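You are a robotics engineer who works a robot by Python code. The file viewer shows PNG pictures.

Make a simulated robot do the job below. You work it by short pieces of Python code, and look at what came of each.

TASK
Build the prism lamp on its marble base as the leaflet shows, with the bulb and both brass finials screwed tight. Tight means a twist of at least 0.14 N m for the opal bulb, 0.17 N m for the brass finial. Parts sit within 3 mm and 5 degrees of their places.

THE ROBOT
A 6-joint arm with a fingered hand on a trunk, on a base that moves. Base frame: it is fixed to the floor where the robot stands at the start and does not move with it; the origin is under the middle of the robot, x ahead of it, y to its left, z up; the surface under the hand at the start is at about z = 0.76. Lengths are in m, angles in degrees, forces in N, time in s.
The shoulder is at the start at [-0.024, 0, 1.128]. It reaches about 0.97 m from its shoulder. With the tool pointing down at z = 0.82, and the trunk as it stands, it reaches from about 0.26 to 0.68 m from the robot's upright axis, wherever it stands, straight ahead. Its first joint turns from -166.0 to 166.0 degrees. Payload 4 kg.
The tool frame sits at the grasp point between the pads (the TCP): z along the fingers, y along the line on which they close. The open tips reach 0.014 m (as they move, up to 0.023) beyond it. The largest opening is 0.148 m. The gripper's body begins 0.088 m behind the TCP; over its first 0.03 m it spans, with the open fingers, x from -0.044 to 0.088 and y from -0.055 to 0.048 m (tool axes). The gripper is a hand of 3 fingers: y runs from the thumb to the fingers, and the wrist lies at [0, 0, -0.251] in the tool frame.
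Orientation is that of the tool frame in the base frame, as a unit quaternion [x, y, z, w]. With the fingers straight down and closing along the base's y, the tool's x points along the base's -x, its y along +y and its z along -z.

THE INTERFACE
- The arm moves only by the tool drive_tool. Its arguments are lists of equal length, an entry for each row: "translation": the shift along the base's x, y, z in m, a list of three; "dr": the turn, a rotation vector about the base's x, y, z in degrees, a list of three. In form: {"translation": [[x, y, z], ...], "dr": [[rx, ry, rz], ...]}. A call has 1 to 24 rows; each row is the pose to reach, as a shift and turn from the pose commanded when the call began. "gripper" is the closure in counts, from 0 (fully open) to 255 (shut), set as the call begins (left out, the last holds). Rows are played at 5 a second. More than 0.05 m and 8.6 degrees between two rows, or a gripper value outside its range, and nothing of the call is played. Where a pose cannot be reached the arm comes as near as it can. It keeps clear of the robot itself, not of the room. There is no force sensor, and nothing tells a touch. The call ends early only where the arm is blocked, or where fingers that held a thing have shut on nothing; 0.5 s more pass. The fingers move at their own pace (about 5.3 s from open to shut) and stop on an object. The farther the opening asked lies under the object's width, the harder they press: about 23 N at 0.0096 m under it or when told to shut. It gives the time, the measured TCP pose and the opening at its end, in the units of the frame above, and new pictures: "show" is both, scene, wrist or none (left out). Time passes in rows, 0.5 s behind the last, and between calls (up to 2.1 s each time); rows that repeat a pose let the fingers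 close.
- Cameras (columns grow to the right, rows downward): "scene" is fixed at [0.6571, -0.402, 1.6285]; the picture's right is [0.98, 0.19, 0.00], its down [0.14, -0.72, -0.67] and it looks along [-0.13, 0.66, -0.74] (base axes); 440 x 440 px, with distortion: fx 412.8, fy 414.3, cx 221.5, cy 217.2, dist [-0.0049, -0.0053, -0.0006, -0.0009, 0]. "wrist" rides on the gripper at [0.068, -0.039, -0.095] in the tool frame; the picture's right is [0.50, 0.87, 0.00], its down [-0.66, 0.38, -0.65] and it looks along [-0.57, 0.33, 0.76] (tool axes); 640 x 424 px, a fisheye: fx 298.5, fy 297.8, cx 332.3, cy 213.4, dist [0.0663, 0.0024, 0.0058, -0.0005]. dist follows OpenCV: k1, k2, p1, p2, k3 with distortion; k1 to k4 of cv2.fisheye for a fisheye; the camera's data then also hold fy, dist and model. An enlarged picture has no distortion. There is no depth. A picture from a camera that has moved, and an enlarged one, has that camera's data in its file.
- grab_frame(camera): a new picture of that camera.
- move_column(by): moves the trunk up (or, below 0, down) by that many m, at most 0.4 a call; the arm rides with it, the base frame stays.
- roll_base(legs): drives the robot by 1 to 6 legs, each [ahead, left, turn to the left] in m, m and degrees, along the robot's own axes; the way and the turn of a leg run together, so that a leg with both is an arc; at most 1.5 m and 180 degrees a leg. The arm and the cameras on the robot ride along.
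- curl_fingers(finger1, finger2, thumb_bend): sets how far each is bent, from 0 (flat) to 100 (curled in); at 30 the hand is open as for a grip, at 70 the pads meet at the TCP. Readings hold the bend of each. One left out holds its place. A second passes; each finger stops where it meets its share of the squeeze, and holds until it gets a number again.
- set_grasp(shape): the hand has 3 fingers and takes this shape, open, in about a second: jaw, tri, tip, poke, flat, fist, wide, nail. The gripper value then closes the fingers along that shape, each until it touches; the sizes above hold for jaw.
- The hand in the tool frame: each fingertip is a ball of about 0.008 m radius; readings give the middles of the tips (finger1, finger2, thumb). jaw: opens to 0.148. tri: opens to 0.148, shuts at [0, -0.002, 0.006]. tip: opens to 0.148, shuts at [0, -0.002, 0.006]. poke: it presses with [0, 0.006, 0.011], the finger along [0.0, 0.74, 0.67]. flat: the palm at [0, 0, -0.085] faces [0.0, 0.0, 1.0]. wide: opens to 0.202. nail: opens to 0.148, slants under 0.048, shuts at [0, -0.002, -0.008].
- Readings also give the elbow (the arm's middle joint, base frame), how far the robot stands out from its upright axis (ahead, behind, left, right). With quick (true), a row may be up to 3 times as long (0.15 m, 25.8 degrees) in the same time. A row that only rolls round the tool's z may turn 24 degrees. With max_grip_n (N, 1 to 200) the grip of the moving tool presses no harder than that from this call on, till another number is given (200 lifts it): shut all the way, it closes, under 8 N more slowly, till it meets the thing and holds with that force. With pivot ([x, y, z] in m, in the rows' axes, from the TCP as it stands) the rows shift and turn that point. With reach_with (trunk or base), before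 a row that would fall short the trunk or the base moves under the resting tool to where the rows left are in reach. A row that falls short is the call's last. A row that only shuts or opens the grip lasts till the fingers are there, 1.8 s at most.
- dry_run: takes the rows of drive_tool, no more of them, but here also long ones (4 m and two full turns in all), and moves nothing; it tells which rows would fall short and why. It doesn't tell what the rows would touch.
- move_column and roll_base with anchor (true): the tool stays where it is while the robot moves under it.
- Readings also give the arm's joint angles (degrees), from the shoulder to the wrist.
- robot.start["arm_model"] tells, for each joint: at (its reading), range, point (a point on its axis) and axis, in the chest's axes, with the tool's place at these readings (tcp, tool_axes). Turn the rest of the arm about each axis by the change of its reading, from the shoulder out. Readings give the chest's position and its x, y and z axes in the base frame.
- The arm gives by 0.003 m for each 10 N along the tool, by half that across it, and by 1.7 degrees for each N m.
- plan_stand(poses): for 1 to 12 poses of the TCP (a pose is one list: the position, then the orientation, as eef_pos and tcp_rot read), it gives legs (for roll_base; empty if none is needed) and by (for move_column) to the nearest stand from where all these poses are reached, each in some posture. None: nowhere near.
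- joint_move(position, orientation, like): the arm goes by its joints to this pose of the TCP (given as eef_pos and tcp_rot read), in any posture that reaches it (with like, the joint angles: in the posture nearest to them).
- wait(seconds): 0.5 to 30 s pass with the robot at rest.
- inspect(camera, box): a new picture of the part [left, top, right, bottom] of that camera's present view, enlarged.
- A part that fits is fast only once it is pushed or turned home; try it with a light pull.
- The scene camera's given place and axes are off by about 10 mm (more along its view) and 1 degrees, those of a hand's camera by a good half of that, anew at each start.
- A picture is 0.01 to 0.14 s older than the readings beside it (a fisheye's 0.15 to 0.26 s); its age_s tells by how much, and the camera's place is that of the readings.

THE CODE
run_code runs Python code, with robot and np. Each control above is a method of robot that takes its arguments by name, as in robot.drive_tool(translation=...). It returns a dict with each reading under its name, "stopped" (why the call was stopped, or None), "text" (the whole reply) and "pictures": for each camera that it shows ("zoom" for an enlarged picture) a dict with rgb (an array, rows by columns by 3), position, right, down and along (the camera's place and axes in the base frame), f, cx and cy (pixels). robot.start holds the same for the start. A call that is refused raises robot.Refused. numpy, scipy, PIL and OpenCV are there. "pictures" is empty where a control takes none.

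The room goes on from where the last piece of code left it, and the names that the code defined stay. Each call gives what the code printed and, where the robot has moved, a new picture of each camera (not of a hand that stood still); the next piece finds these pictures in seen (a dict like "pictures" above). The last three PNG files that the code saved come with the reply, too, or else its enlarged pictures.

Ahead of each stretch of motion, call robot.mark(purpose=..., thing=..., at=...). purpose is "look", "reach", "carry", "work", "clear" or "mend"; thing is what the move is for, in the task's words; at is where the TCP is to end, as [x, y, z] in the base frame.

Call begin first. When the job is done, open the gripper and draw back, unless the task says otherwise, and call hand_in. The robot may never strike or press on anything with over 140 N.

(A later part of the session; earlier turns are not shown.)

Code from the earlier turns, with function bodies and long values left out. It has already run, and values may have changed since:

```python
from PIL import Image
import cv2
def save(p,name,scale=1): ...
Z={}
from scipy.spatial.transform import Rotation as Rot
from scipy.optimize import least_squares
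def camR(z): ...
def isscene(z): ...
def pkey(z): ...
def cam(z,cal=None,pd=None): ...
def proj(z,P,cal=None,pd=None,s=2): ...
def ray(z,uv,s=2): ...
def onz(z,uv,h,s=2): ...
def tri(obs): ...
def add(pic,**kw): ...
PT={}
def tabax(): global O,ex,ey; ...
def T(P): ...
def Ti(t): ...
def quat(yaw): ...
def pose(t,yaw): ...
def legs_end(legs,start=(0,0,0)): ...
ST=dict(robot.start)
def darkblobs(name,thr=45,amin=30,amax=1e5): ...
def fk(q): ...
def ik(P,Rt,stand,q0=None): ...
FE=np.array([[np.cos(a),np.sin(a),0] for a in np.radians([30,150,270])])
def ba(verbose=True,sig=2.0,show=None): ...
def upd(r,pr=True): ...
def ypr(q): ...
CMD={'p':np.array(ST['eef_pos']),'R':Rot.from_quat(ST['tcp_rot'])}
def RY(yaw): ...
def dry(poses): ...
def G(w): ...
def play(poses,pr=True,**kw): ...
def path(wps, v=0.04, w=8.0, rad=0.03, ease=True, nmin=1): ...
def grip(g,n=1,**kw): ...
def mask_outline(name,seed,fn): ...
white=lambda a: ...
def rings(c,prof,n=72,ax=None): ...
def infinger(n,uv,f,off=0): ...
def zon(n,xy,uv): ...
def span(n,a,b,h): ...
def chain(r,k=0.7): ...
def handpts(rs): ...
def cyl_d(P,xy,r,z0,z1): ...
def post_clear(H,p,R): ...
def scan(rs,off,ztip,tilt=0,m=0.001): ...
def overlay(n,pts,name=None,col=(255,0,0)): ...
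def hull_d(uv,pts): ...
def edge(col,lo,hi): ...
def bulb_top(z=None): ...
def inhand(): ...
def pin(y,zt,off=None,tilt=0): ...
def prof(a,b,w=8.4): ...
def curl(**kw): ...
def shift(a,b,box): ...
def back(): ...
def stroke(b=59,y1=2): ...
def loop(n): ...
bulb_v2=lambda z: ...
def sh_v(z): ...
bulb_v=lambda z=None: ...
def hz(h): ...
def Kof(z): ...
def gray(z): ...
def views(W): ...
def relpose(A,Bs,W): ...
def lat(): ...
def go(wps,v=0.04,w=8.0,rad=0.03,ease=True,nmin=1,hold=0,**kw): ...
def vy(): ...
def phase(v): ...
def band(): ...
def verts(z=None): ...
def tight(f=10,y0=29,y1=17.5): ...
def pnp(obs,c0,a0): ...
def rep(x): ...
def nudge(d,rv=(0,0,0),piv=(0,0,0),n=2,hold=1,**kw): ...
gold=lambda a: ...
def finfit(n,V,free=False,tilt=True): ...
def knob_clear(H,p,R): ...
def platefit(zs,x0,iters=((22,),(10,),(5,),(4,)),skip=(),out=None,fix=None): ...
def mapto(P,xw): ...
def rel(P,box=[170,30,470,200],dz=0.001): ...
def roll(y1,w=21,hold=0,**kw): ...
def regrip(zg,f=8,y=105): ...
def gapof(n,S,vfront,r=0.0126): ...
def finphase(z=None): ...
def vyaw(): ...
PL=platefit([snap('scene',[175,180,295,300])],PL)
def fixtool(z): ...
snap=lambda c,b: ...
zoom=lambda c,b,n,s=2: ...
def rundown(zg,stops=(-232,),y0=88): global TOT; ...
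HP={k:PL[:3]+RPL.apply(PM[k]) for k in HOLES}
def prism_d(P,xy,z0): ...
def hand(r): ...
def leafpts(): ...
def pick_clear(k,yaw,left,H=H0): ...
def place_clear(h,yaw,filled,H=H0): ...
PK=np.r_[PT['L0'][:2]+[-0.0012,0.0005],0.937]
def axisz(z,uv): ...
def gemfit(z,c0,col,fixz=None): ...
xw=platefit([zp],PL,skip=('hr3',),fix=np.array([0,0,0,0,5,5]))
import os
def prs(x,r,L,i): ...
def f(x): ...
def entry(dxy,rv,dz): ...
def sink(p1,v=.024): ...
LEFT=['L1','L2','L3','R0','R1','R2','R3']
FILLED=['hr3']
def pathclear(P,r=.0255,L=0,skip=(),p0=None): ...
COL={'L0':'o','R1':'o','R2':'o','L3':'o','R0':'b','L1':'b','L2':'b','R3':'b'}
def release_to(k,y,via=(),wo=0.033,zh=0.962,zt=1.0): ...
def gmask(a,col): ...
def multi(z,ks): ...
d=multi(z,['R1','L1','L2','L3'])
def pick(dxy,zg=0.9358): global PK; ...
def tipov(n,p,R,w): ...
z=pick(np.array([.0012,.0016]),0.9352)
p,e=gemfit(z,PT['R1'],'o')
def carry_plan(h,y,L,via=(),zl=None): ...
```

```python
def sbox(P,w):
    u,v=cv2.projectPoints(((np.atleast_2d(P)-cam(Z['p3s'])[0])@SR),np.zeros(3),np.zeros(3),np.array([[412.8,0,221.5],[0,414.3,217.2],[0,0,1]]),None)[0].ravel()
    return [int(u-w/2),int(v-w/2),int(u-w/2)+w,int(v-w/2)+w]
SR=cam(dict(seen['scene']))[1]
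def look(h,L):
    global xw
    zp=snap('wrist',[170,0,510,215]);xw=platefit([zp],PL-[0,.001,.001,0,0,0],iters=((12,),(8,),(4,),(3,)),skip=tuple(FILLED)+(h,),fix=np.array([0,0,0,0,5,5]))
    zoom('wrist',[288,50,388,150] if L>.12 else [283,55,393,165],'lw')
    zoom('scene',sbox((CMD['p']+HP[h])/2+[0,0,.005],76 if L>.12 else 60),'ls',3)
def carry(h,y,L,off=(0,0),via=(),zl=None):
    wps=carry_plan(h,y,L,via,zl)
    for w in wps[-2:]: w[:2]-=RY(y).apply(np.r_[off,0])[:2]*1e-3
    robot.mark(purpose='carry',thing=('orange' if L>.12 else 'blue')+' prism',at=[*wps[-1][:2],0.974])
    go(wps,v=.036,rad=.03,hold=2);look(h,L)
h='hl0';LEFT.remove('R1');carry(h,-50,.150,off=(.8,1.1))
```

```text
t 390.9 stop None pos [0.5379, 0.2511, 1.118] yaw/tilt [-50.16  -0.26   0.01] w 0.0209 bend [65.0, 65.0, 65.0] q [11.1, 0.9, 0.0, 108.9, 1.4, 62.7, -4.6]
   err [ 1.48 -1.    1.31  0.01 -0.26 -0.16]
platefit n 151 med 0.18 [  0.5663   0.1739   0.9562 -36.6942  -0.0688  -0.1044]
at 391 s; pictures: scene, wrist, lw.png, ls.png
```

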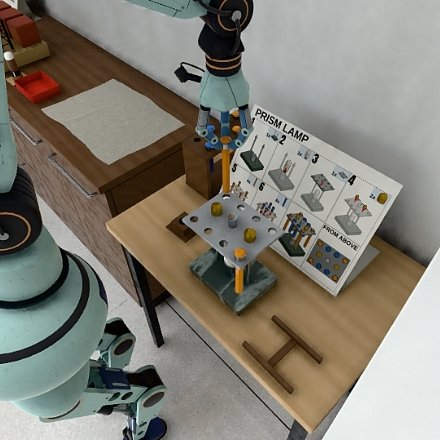

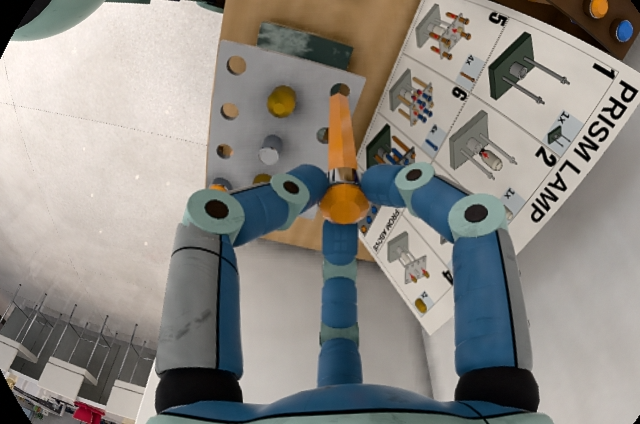

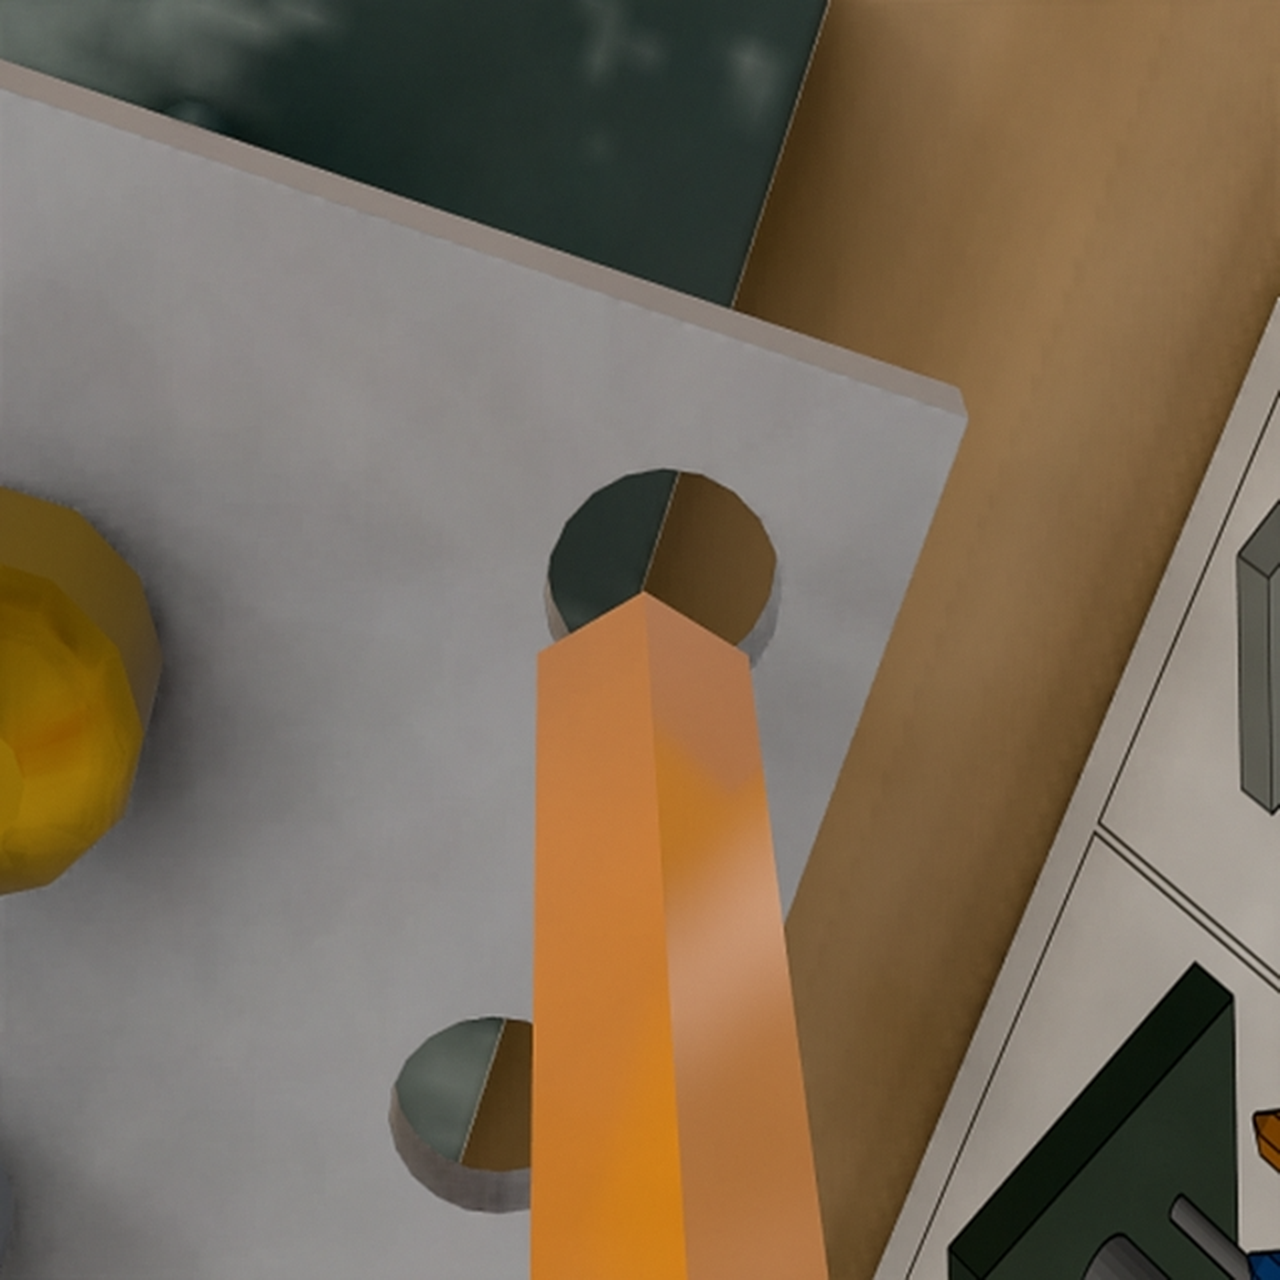

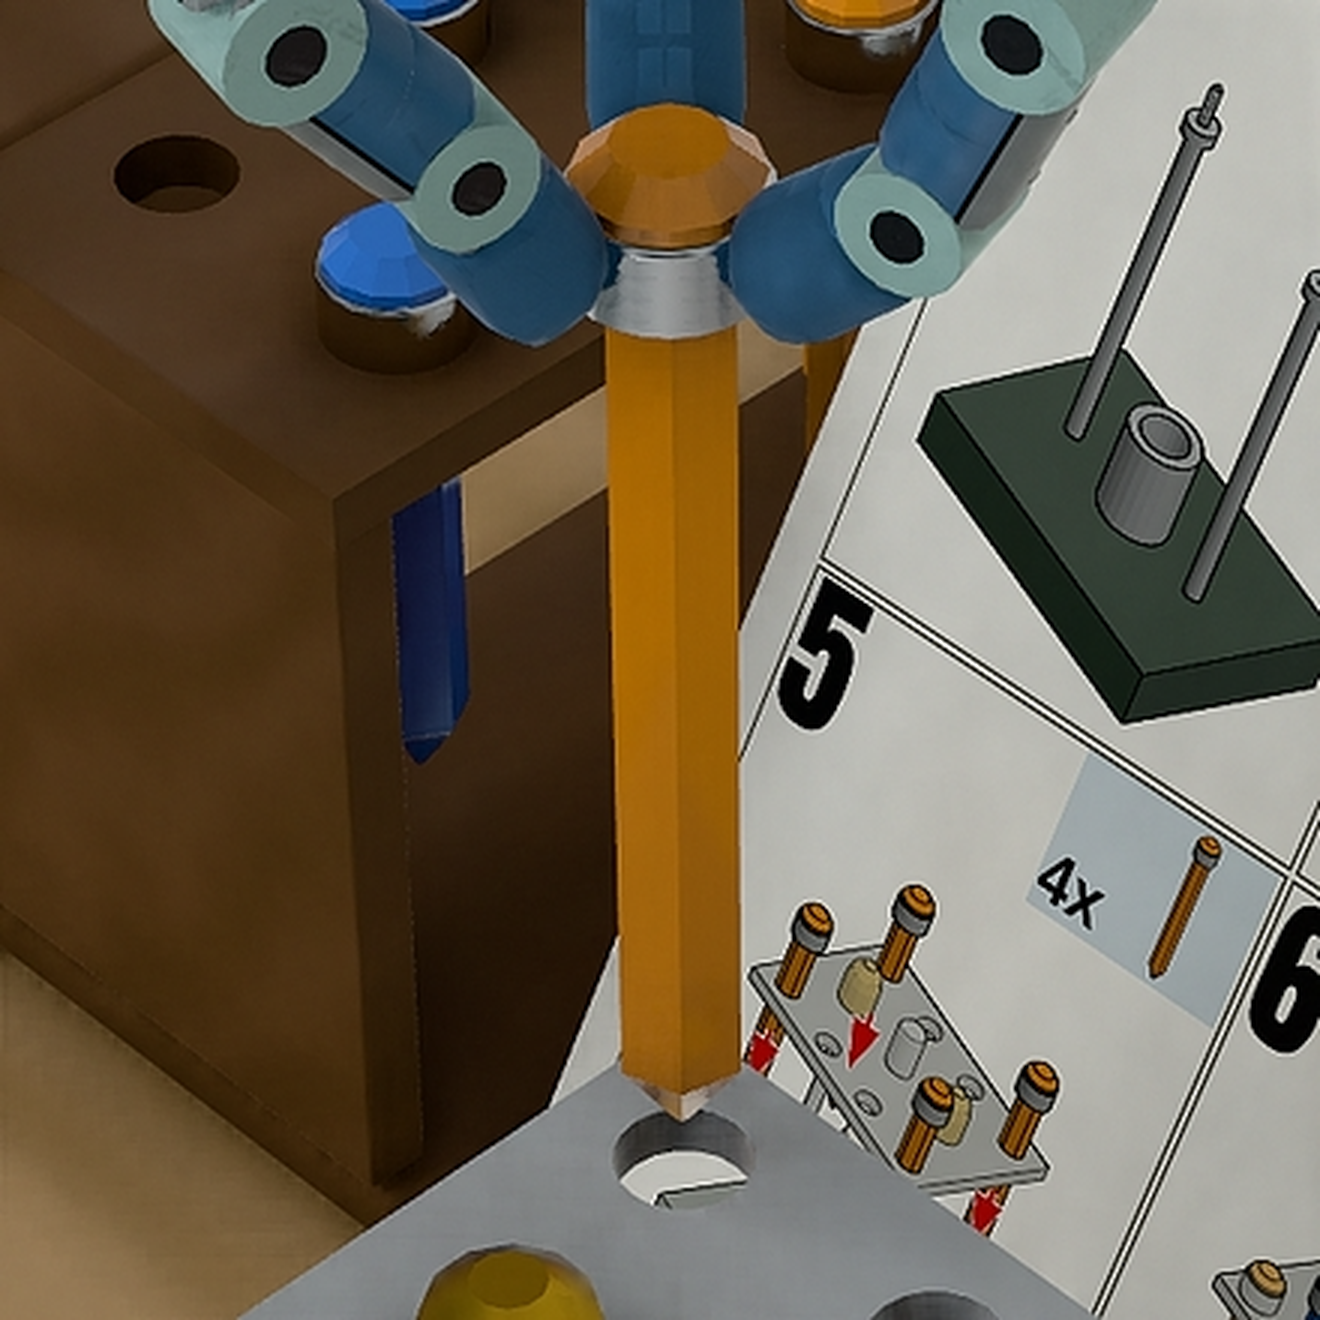

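```python
def prfit(stop,sv,stip,shole,wv,whole,col):
    Lt=.1535 if col=='o' else .1085;L=Lt-.0121;r=.00883
    zg=snap('wrist',[285,125,405,245]);wt=proj(zg,gemfit(zg,zg['tcp']+[0,0,.003],col)[0])
    ds=np.array(shole)-proj('ls',HP[h],s=3);ring=proj('lw',rings(mapto(HP[h],xw),[(.00922,0)]));dw=np.array(whole)-[(ring[:,0].min()+ring[:,0].max())/2,ring[:,1].min()]
    def near(U,V): return np.concatenate([U[np.argmin(np.linalg.norm(U-v,axis=1))]-v for v in np.array(V,float)])
    def f(x):
        V=prs(x,r,L,range(6))
        res=[proj('ls',x[:3],s=3)+ds-stop,near(proj('ls',V,s=3)+ds,sv),(proj(zg,mapto(x[:3],xw))-wt)/10,near(proj('lw',mapto(V,xw))+dw,wv)/1.5]
        if stip: res.append(proj('ls',prs(x,0,Lt,[0]),s=3)+ds-stip)
        return np.concatenate(res)
    s=min((least_squares(f,np.r_[HP[h][:2],CMD['p'][2]+.004,0,0,a],x_scale=.001) for a in np.radians([0,15,30,45])),key=lambda s:s.cost);x=s.x
    top=(x[:3]-HP[h])*1e3;sh=(prs(x,0,L,[0])[0]-HP[h])*1e3
    print('ds',ds,'dw',dw,'res',np.round(s.fun,1));print('top',top,'shoulder',sh,'cmd',(CMD['p']-HP[h])*1e3);return top,sh
top,sh=prfit((671,141),[(622,1072),(681,1096),(740,1070)],(682,1124),(683,1161),[(538,655),(644,591),(748,654)],(663,468),'o')
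```

```text
ds [0.8167 3.2233] dw [1.4845 3.2853] res [ 0.5 -0.6 -0.2  1.4  1.1  1.4  2.5  2.7 -0.1 -2.  -2.  -2.7 -0.5 -0.9 -0.6  0.8  1.1 -7. ]
top [ -0.2526  -0.8778 164.1029] shoulder [ 0.4332 -2.3891 22.7127] cmd [ -1.7284  -2.5199 158.    ]
at 391 s; pictures: 785_zoom.png
```

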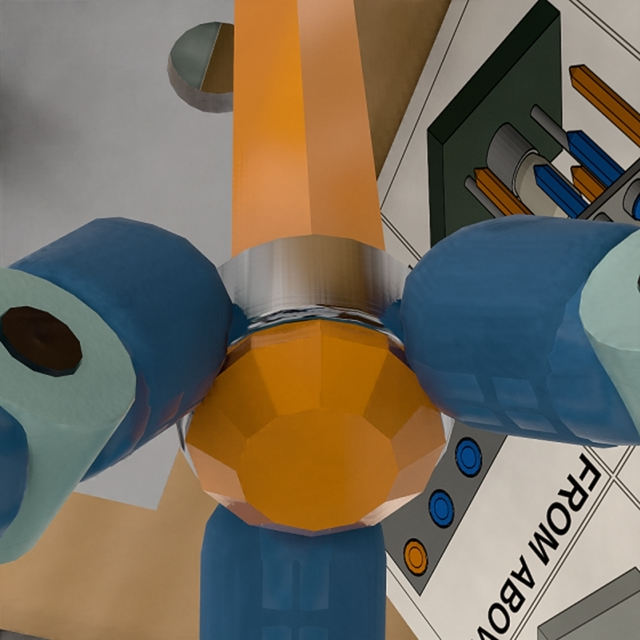

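```python
def inhand(col):
    zg=snap('wrist',[285,125,405,245]);return axisz(zg,proj(zg,gemfit(zg,zg['tcp']+[0,0,.003],col)[0]))
def insert(h,col,d1,d2,sz,topz,rv=(0,0)):
    p0=CMD['p'].copy();a=inhand(col);R1=Rot.from_rotvec(np.radians([*rv,0]))*CMD['R']
    play([(p0+np.r_[d1,-z]*1e-3,R1) for z in (4,11,sz-4,sz+2,sz+9)])
    b=inhand(col);print('in hand',a,b)
    if abs(a[2]-b[2])>1.8: print('slipped?');look(h,.15 if col=='o' else .1);return False
    sink(np.r_[p0[:2]+np.array(d2)*1e-3,HP[h][2]+.018-topz*1e-3]);return True
ok=insert(h,'o',(-0.4,1.7),(0.5,0.9),22.7,4.6)
z1=zoom('wrist',[285,125,405,245],'sa');z2=zoom('scene',sbox(HP[h],60),'ss')
```

```text
t 392.5 stop None pos [0.5365, 0.2537, 1.0854] yaw/tilt [-50.16  -0.36  -0.04] w 0.0209 bend [65.0, 65.0, 65.0] q [10.6, 3.0, 0.0, 112.0, 1.3, 57.5, -4.1]
   err [ 0.48 -0.1   0.41 -0.04 -0.36 -0.16]
in hand [ 0.8121  1.2002 -5.2669] [ 0.8181  1.2086 -5.2541]
t 394.4 stop None pos [0.5398, 0.253, 0.9733] yaw/tilt [-50.16  -0.26   0.01] w 0.0212 bend [65.0, 65.0, 65.0] q [10.4, 13.3, 0.0, 119.5, 1.7, 39.7, -4.5]
   err [ 2.88 -0.    1.21  0.01 -0.26 -0.16]
at 394 s; pictures: scene, wrist, sa.png, ss.png
```

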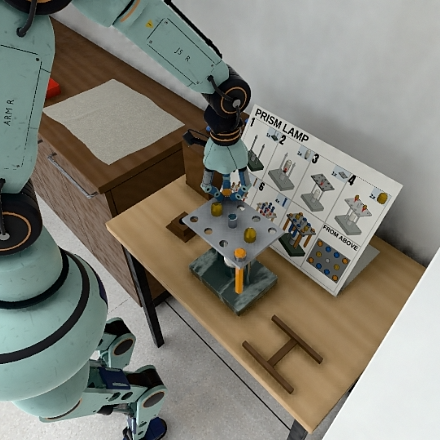

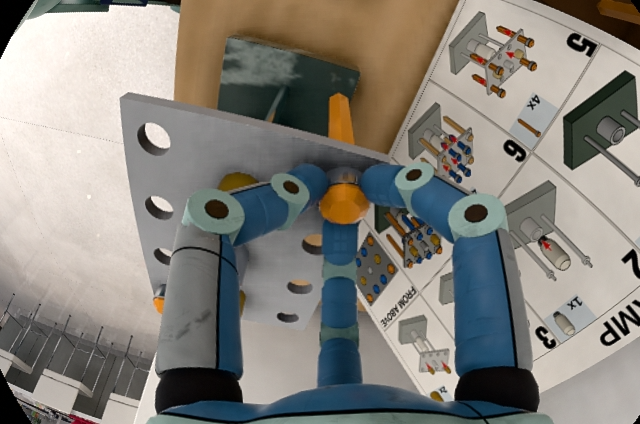

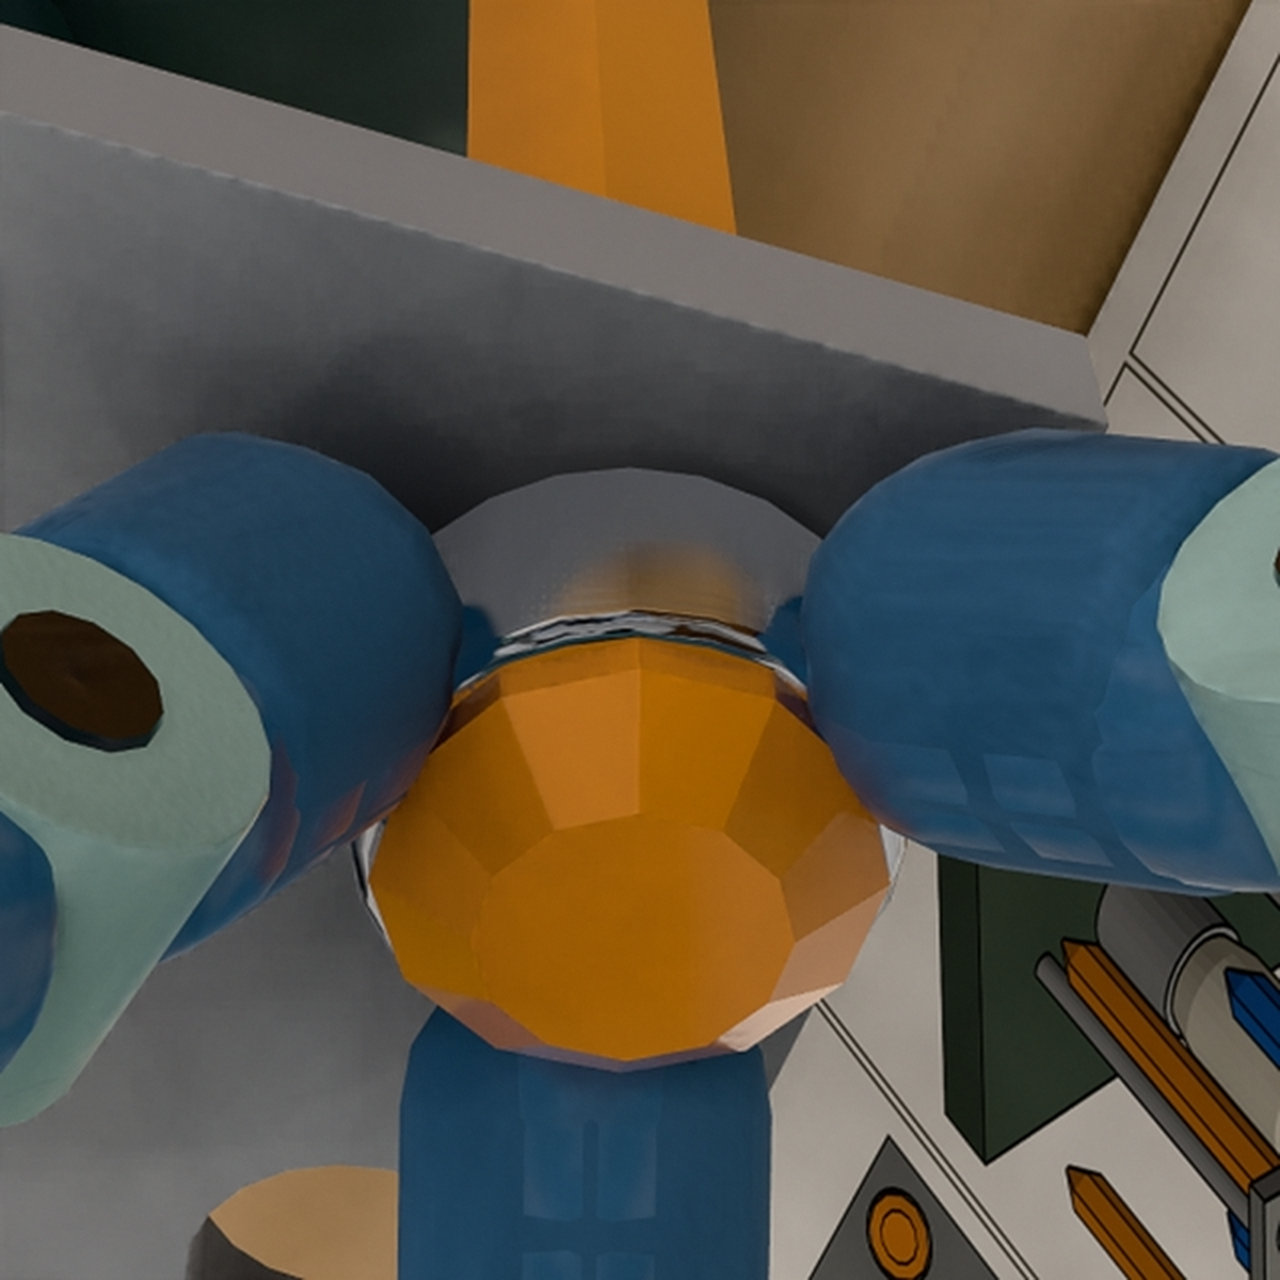

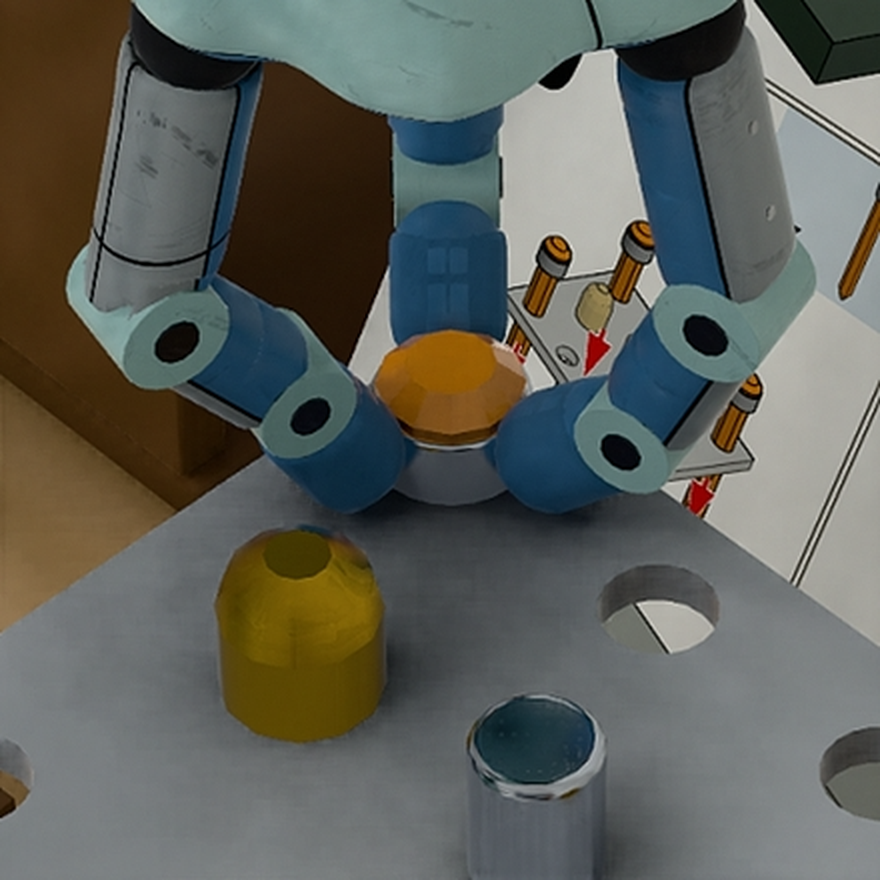

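```python
print((onz('ss',(450,362),HP[h][2]+.018)-HP[h])*1e3)
z2=zoom('scene',sbox(CMD['p']+[0,0,.10],80),'palm',2)
pc=CMD['p']+[.001,0,.001]
overlay('palm',np.r_[rings(pc,[(.048,.096)],120)],'palm_o');im=np.array(Image.open('palm_o.png'))
for u,v in proj('palm',rings(pc,[(.048,.088)],120)): cv2.circle(im,(int(round(u)),int(round(v))),1,(0,0,255),-1)
Image.fromarray(im).resize((1320,1320),Image.LANCZOS).save('palm_o.png');os.remove('palm.png')
print(T(PT['leafTL'])-T(PT['R2']),T(PT['leafTL'])-T(PT['R3']),T(PT['R3']))
for y in (-25,-30,-35,-40):
    print(y,pathclear(np.array([np.r_[PT['R2'][:2],0.936,y]]),r=.0245,skip=('R2',),p0=np.r_[PT['R2'][:2],1.07,y]))
```

```text
[ 0.9309  1.2291 18.    ]
[0.0456 0.017  0.0882] [ 0.0456 -0.0322  0.0882] [-0.2558  0.316   0.9388]
-25 {'leaf': (2.2, 3, [0.519, 0.541, 0.936, -25.0]), 'L2': (3.3, 0, [0.519, 0.541, 0.936, -25.0]), 'R3': (16.4, 1, [0.519, 0.541, 0.936, -25.0])}
-30 {'leaf': (1.2, 1, [0.519, 0.541, 0.958, -30.0]), 'L2': (5.4, 0, [0.519, 0.541, 0.936, -30.0]), 'L3': (19.0, 0, [0.519, 0.541, 0.936, -30.0]), 'R3': (19.0, 1, [0.519, 0.541, 0.936, -30.0])}
-35 {'leaf': (-2.9, 1, [0.519, 0.541, 0.981, -35.0]), 'L2': (7.7, 0, [0.519, 0.541, 0.936, -35.0]), 'L3': (17.1, 0, [0.519, 0.541, 0.936, -35.0])}
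-40 {'leaf': (-6.8, 1, [0.519, 0.541, 0.981, -40.0]), 'L2': (10.3, 0, [0.519, 0.541, 0.936, -40.0]), 'L3': (15.6, 0, [0.519, 0.541, 0.936, -40.0])}
at 394 s; pictures: palm_o.png
```

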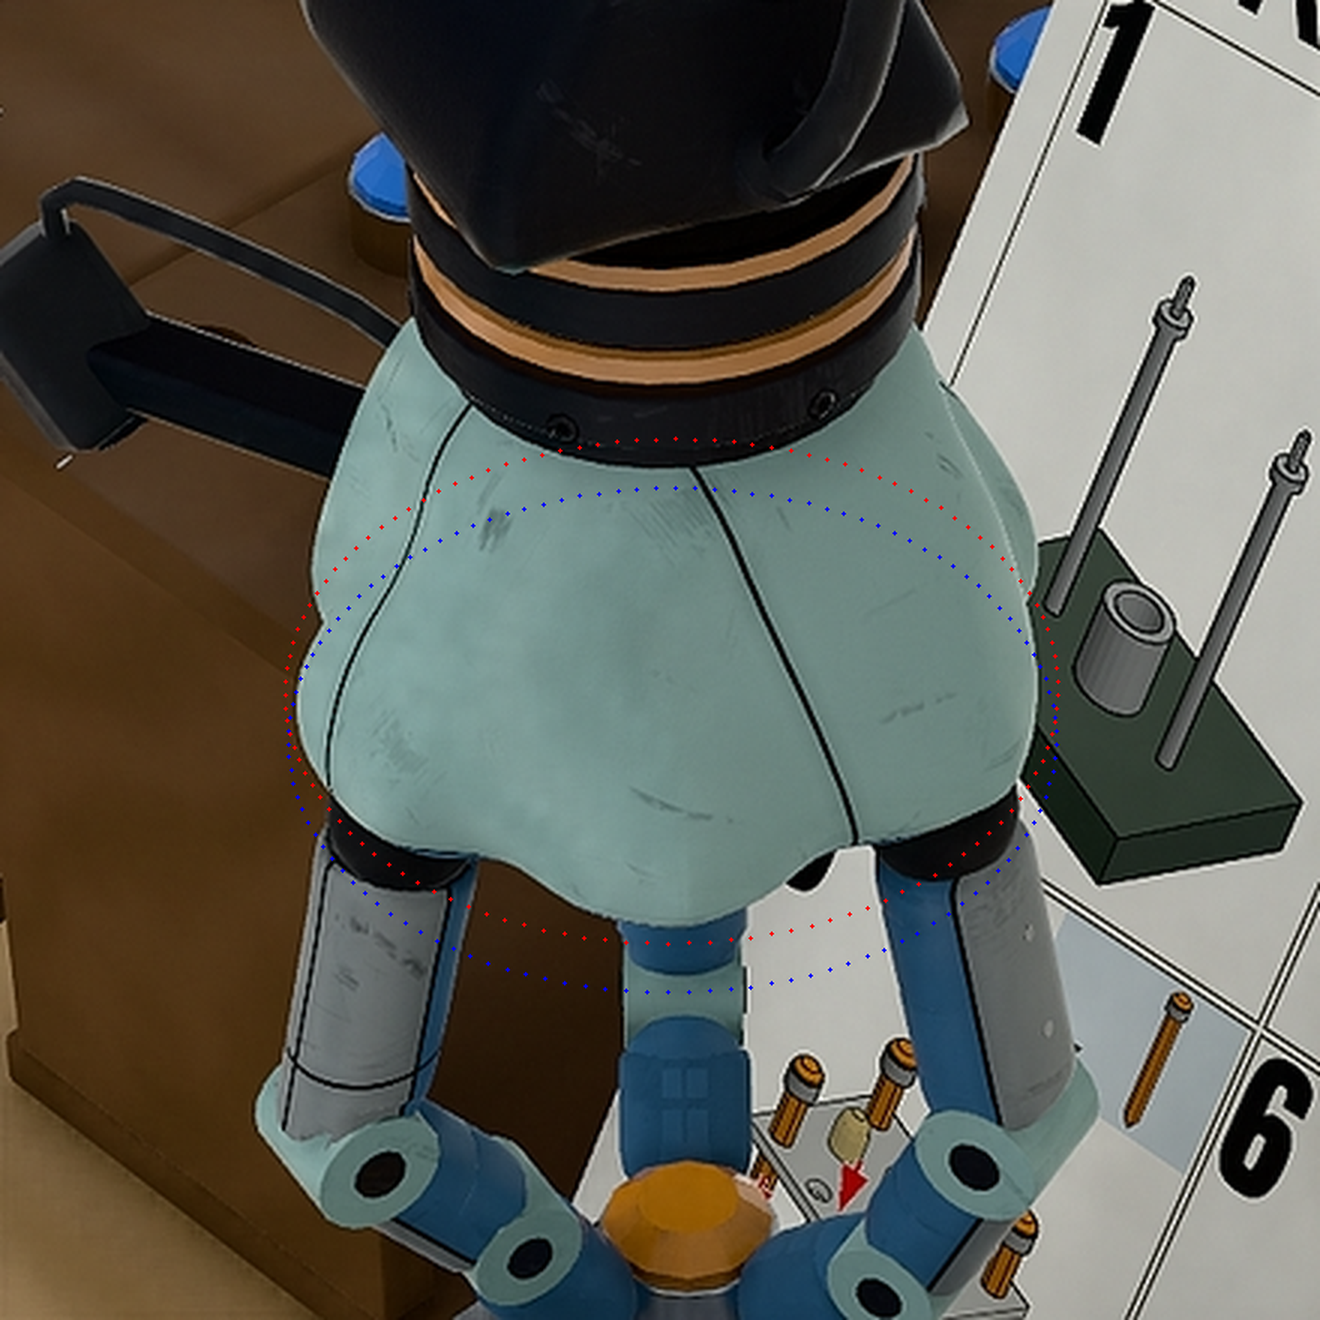

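```python
def hand(r):
    H=handpts([r]*3);H=H[H[:,4]<3];a=np.radians(np.arange(30,390,60));V=np.c_[.03*np.cos(a),.03*np.sin(a)]
    Pm=np.concatenate([np.linspace(V[i],V[(i+1)%6],8) for i in range(6)]);b=np.radians(np.arange(0,360,30))
    Pm=np.concatenate([Pm+.012*np.array([np.cos(t),np.sin(t)]) for t in b])
    return np.r_[H,np.c_[Pm,np.tile([-.096,.006,3],(len(Pm),1))],[[.075,-.043,-.105,.025,4]]]
FILLED.append('hl0');xy=PT['R2'][:2]
for y in (-24,-27,-30,-33):
    print(y,pathclear(np.array([np.r_[xy,0.962,-12],np.r_[xy,0.942,y],np.r_[xy,0.936,y]]),r=.024,skip=('R2',),p0=np.r_[xy,1.07,-12]))
    print('  up',pathclear(np.array([np.r_[xy,0.945,y+4],np.r_[xy,0.975,-14],np.r_[xy,1.1,-14]]),r=.0185,L=.15,skip=('R2',),p0=np.r_[xy,0.936,y]))
via=[np.r_[Ti([-0.275,0.17,0])[:2],1.03,-12]]
print(pathclear(path([np.r_[CMD['p'][:2],1.04,CMD['yaw']],*via,np.r_[xy,1.0,-12],np.r_[xy,.962,-12]],v=.045),r=.024))
```

```text
-24 {'leaf': (5.4, 3, [0.519, 0.541, 0.936, -24.0]), 'L2': (3.1, 0, [0.519, 0.541, 0.936, -24.0]), 'R3': (15.9, 1, [0.519, 0.541, 0.936, -24.0])}
  up {'leaf': (5.4, 3, [0.519, 0.541, 0.936, -24.0]), 'L2': (5.5, 0, [0.519, 0.541, 0.936, -24.0]), 'R3': (16.5, 1, [0.519, 0.541, 0.936, -24.0])}
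-27 {'leaf': (5.1, 3, [0.519, 0.541, 0.936, -27.0]), 'L2': (4.4, 0, [0.519, 0.541, 0.936, -27.0]), 'R3': (17.4, 1, [0.519, 0.541, 0.936, -27.0])}
  up {'leaf': (5.1, 3, [0.519, 0.541, 0.936, -27.0]), 'L2': (6.5, 0, [0.519, 0.541, 0.936, -27.0]), 'R3': (17.9, 1, [0.519, 0.541, 0.938, -26.333])}
-30 {'leaf': (3.3, 1, [0.519, 0.541, 0.942, -30.0]), 'L2': (5.6, 0, [0.519, 0.541, 0.936, -30.0]), 'R3': (18.8, 1, [0.519, 0.541, 0.949, -24.0]), 'L3': (19.3, 0, [0.519, 0.541, 0.936, -30.0])}
  up {'leaf': (4.5, 1, [0.519, 0.541, 0.936, -30.0]), 'L2': (7.8, 0, [0.519, 0.541, 0.936, -30.0]), 'R3': (19.2, 1, [0.519, 0.541, 0.939, -28.667])}
-33 {'leaf': (1.6, 1, [0.519, 0.541, 0.942, -33.0]), 'L2': (6.9, 0, [0.519, 0.541, 0.936, -33.0]), 'R3': (19.6, 1, [0.519, 0.541, 0.949, -26.0]), 'L3': (18.1, 0, [0.519, 0.541, 0.936, -33.0])}
  up {'leaf': (3.0, 1, [0.519, 0.541, 0.936, -33.0]), 'L2': (9.1, 0, [0.519, 0.541, 0.936, -33.0])}
{'hl0': (2.2, 0, [0.537, 0.253, 0.978, -50.0]), 'fin': (9.5, 2, [0.537, 0.253, 0.972, -50.0]), 'leaf': (12.3, 1, [0.511, 0.534, 0.996, -12.0]), 'R2': (15.9, 2, [0.519, 0.541, 0.962, -12.0]), 'L2': (18.8, 0, [0.519, 0.541, 0.962, -12.0])}
at 394 s; pictures: none, as the robot has not moved
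```

```python
def release_to(k,y,via=(),wo=0.032,zh=0.958,zt=1.0,off=(-0.0008,0.0012)):
    robot.mark(purpose='clear',thing=('orange' if len(FILLED)<=4 else 'blue')+' prism',at=[*CMD['p'][:2],1.03])
    grip(G(wo),pr=False)
    xy=PT[k][:2]+off
    robot.mark(purpose='reach',thing={'o':'orange','b':'blue'}[COL[k]]+' prism',at=[*xy,0.936])
    wps=[np.r_[CMD['p'][:2],1.04,CMD['yaw']],*via,np.r_[xy,zt,y],np.r_[xy,zh,y]]
    c=pathclear(path(wps,v=.045),r=(wo+.016)/2);print(c)
    go(wps,v=.045,hold=2)
    zoom('scene',sbox(PT[k]+[0,0,.04],70),'hvs');tipov('hvs',CMD['p'],CMD['R'],wo);os.remove('hvs.png')
    z=zoom('wrist',[285,115,405,235],'hv');p,e=gemfit(z,PT[k],COL[k])
    print('gem-tcp',(p-z['tcp'])*1e3,e,'prior',(PT[k]-CMD['p'])*1e3);return p-z['tcp']
d=release_to('R2',-14,via=[np.r_[Ti([-0.28,0.17,0])[:2],1.03,-14]])
z=zoom('wrist',[170,200,400,400],'hl')
```

```text
{'hl0': (2.2, 0, [0.537, 0.253, 0.978, -50.0]), 'fin': (9.5, 2, [0.537, 0.253, 0.972, -50.0]), 'leaf': (12.5, 1, [0.511, 0.537, 0.994, -14.0]), 'R2': (12.4, 2, [0.518, 0.542, 0.958, -14.0]), 'L2': (15.2, 0, [0.518, 0.542, 0.958, -14.0]), 'R3': (19.3, 1, [0.518, 0.542, 0.958, -14.0])}
t 398.5 stop None pos [0.5186, 0.5417, 0.9589] yaw/tilt [-14.01   0.    -0.  ] w 0.0326 bend [62.0, 62.0, 61.0] q [-13.2, 41.3, 0.0, 71.0, -2.1, 60.4, -15.1]
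   err [ 0.55 -0.6   0.9   0.    0.   -0.01]
gem-tcp [ -1.7064  -1.0954 -18.4159] 0.57 prior [  0.8    -1.2   -19.188]
at 399 s; pictures: scene, wrist, hvs_o.png, hv.png, hl.png
```

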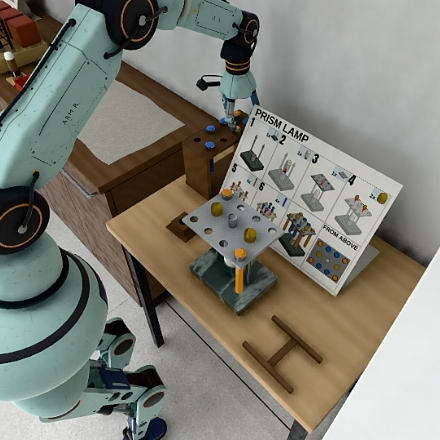

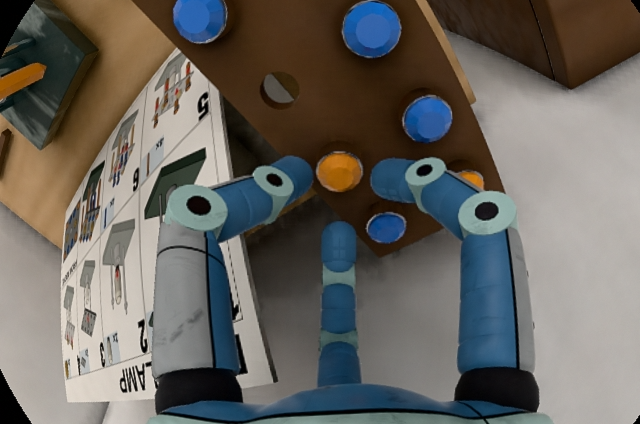

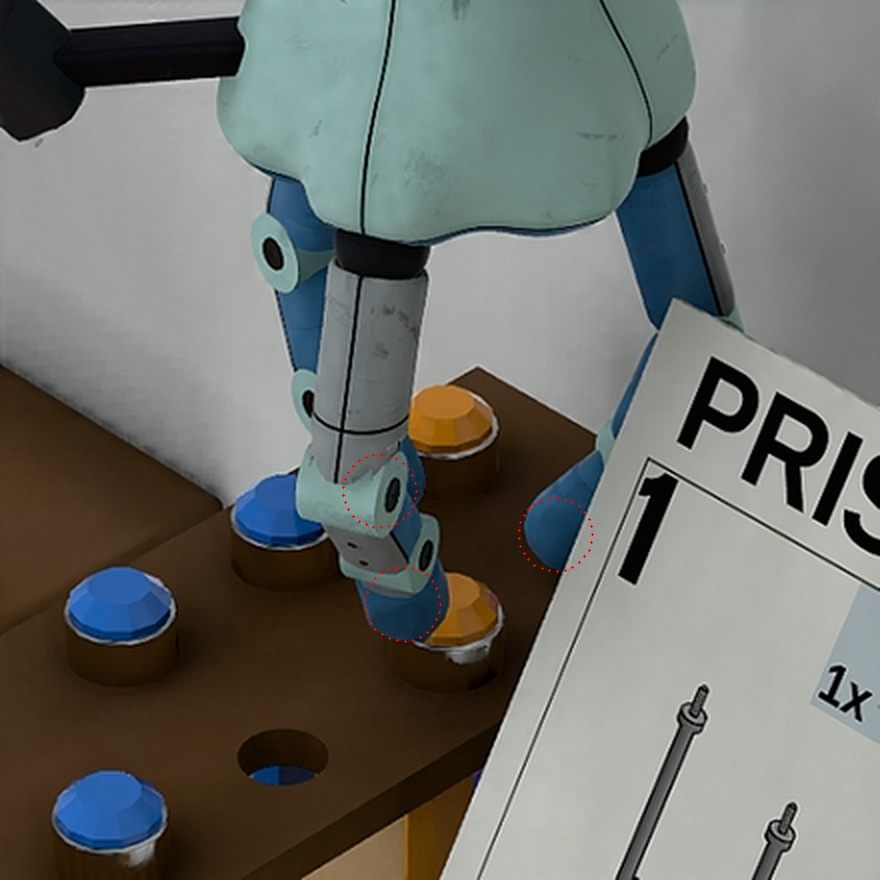

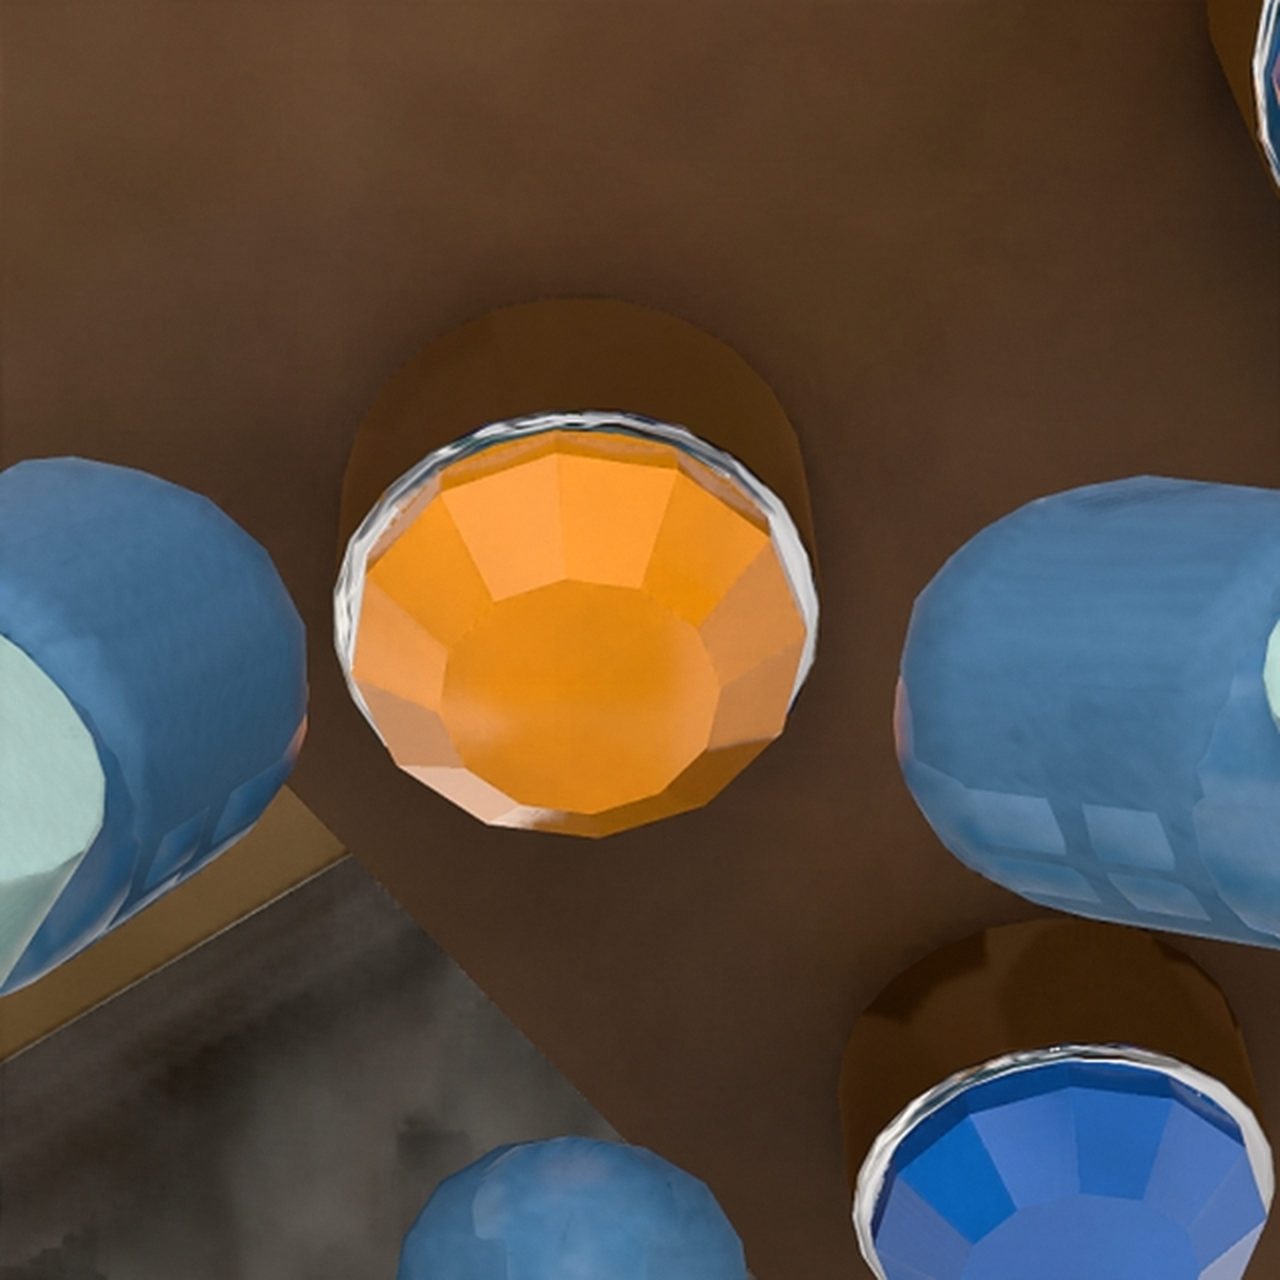

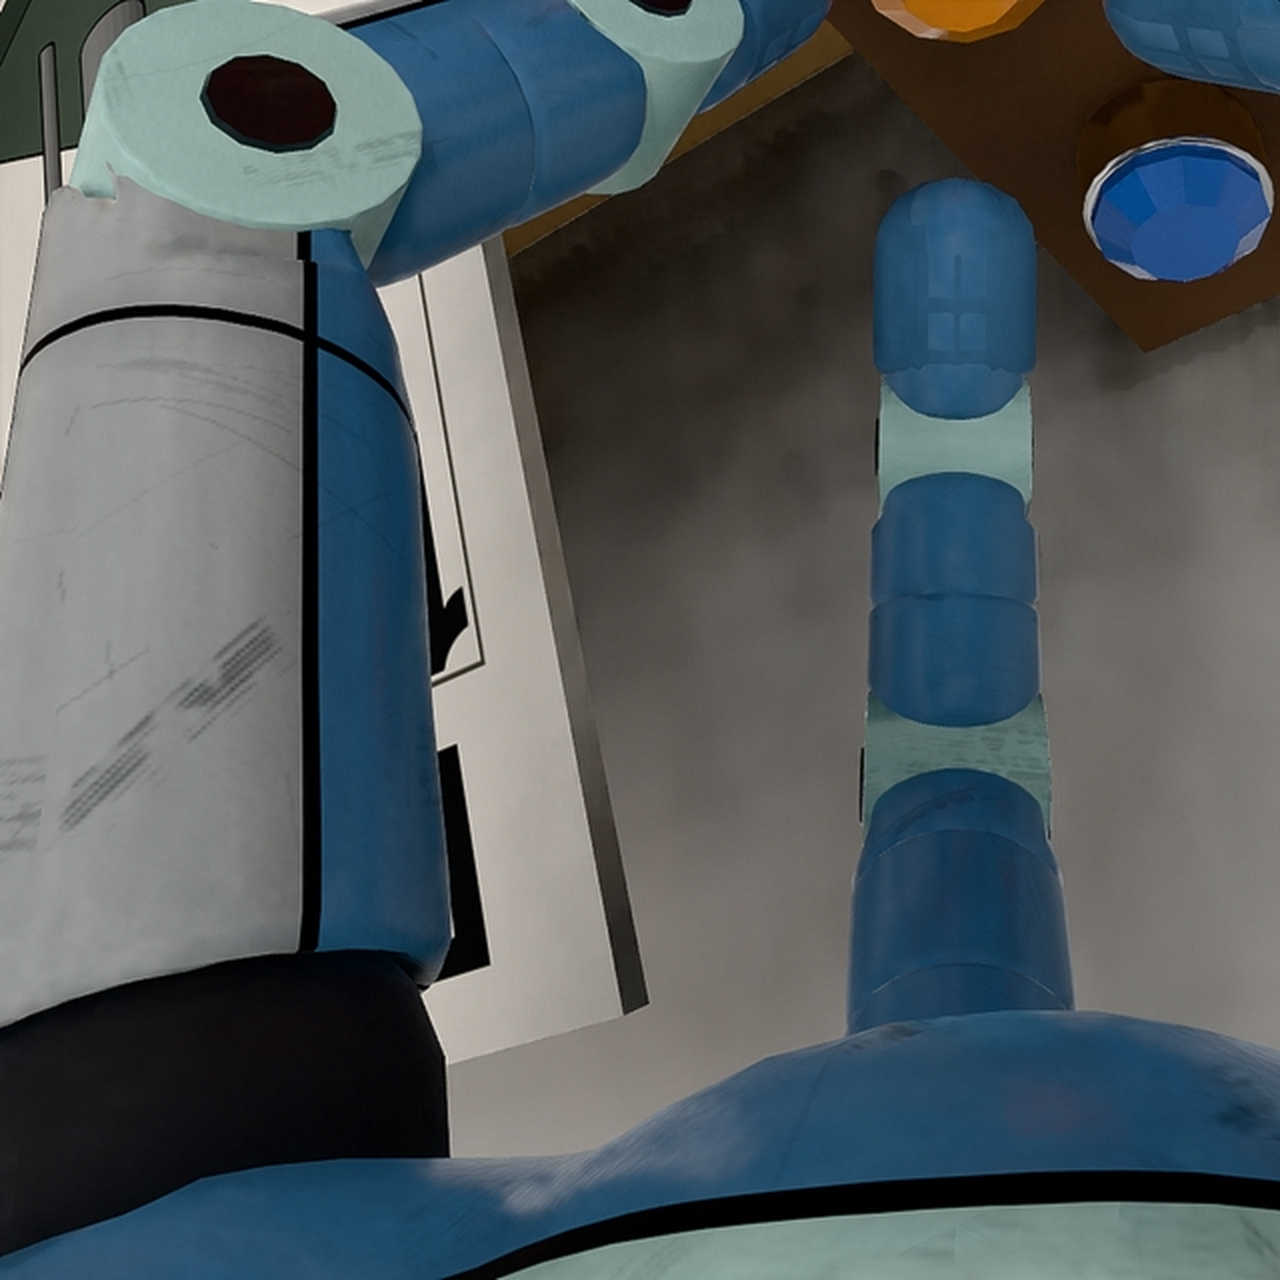

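```python
c=tri([('hl',(624,1015)),('hvs',(674,298))]);print(c,PT['leafTL'],np.linalg.norm((c-Z['hl']['tcp'])[:2]))
def pick(dxy,zg=0.9358,y=None,col='o'):
    y=CMD['yaw'] if y is None else y;xy=CMD['p'][:2]+np.array(dxy)*1e-3
    go([np.r_[xy,zg+.007,y],np.r_[xy,zg,y]],v=.012,rad=.002,hold=2)
    grip(255,max_grip_n=10);print(ST['fingertips'])
    zoom('scene',sbox(CMD['p']+[0,0,.04],70),'pks')
    z=zoom('wrist',[285,125,405,245],'pk');a=axisz(z,proj(z,gemfit(z,z['tcp']+[0,0,.003],col)[0]));print('in hand',a);return a
if np.linalg.norm(c-PT['leafTL'])<.003: a=pick((-0.8,-1.0),0.936,-25)
```

```text
[0.5658 0.5283 1.0249] [0.5656 0.5276 1.027 ] 0.048996516026953034
t 399.6 stop None pos [0.5174, 0.5409, 0.9377] yaw/tilt [-24.82  -0.11  -0.02] w 0.0326 bend [62.0, 62.0, 61.0] q [-13.1, 42.7, 0.0, 72.2, -2.1, 57.8, -4.1]
   err [ 0.15 -0.4   1.7  -0.02 -0.11  0.18]
t 400.7 stop None pos [0.5173, 0.5408, 0.9378] yaw/tilt [-24.71  -0.11  -0.02] w 0.0215 bend [65.0, 65.0, 64.0] q [-13.1, 42.7, 0.0, 72.3, -2.1, 57.8, -4.2]
   err [ 0.05 -0.5   1.8  -0.02 -0.11  0.29]
[[0.015, 0.0092, 0.0046], [-0.0161, 0.0091, 0.0046], [-0.0005, -0.0166, 0.0055]]
in hand [ 0.268   0.4058 -3.3667]
at 401 s; pictures: scene, wrist, pks.png, pk.png
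```

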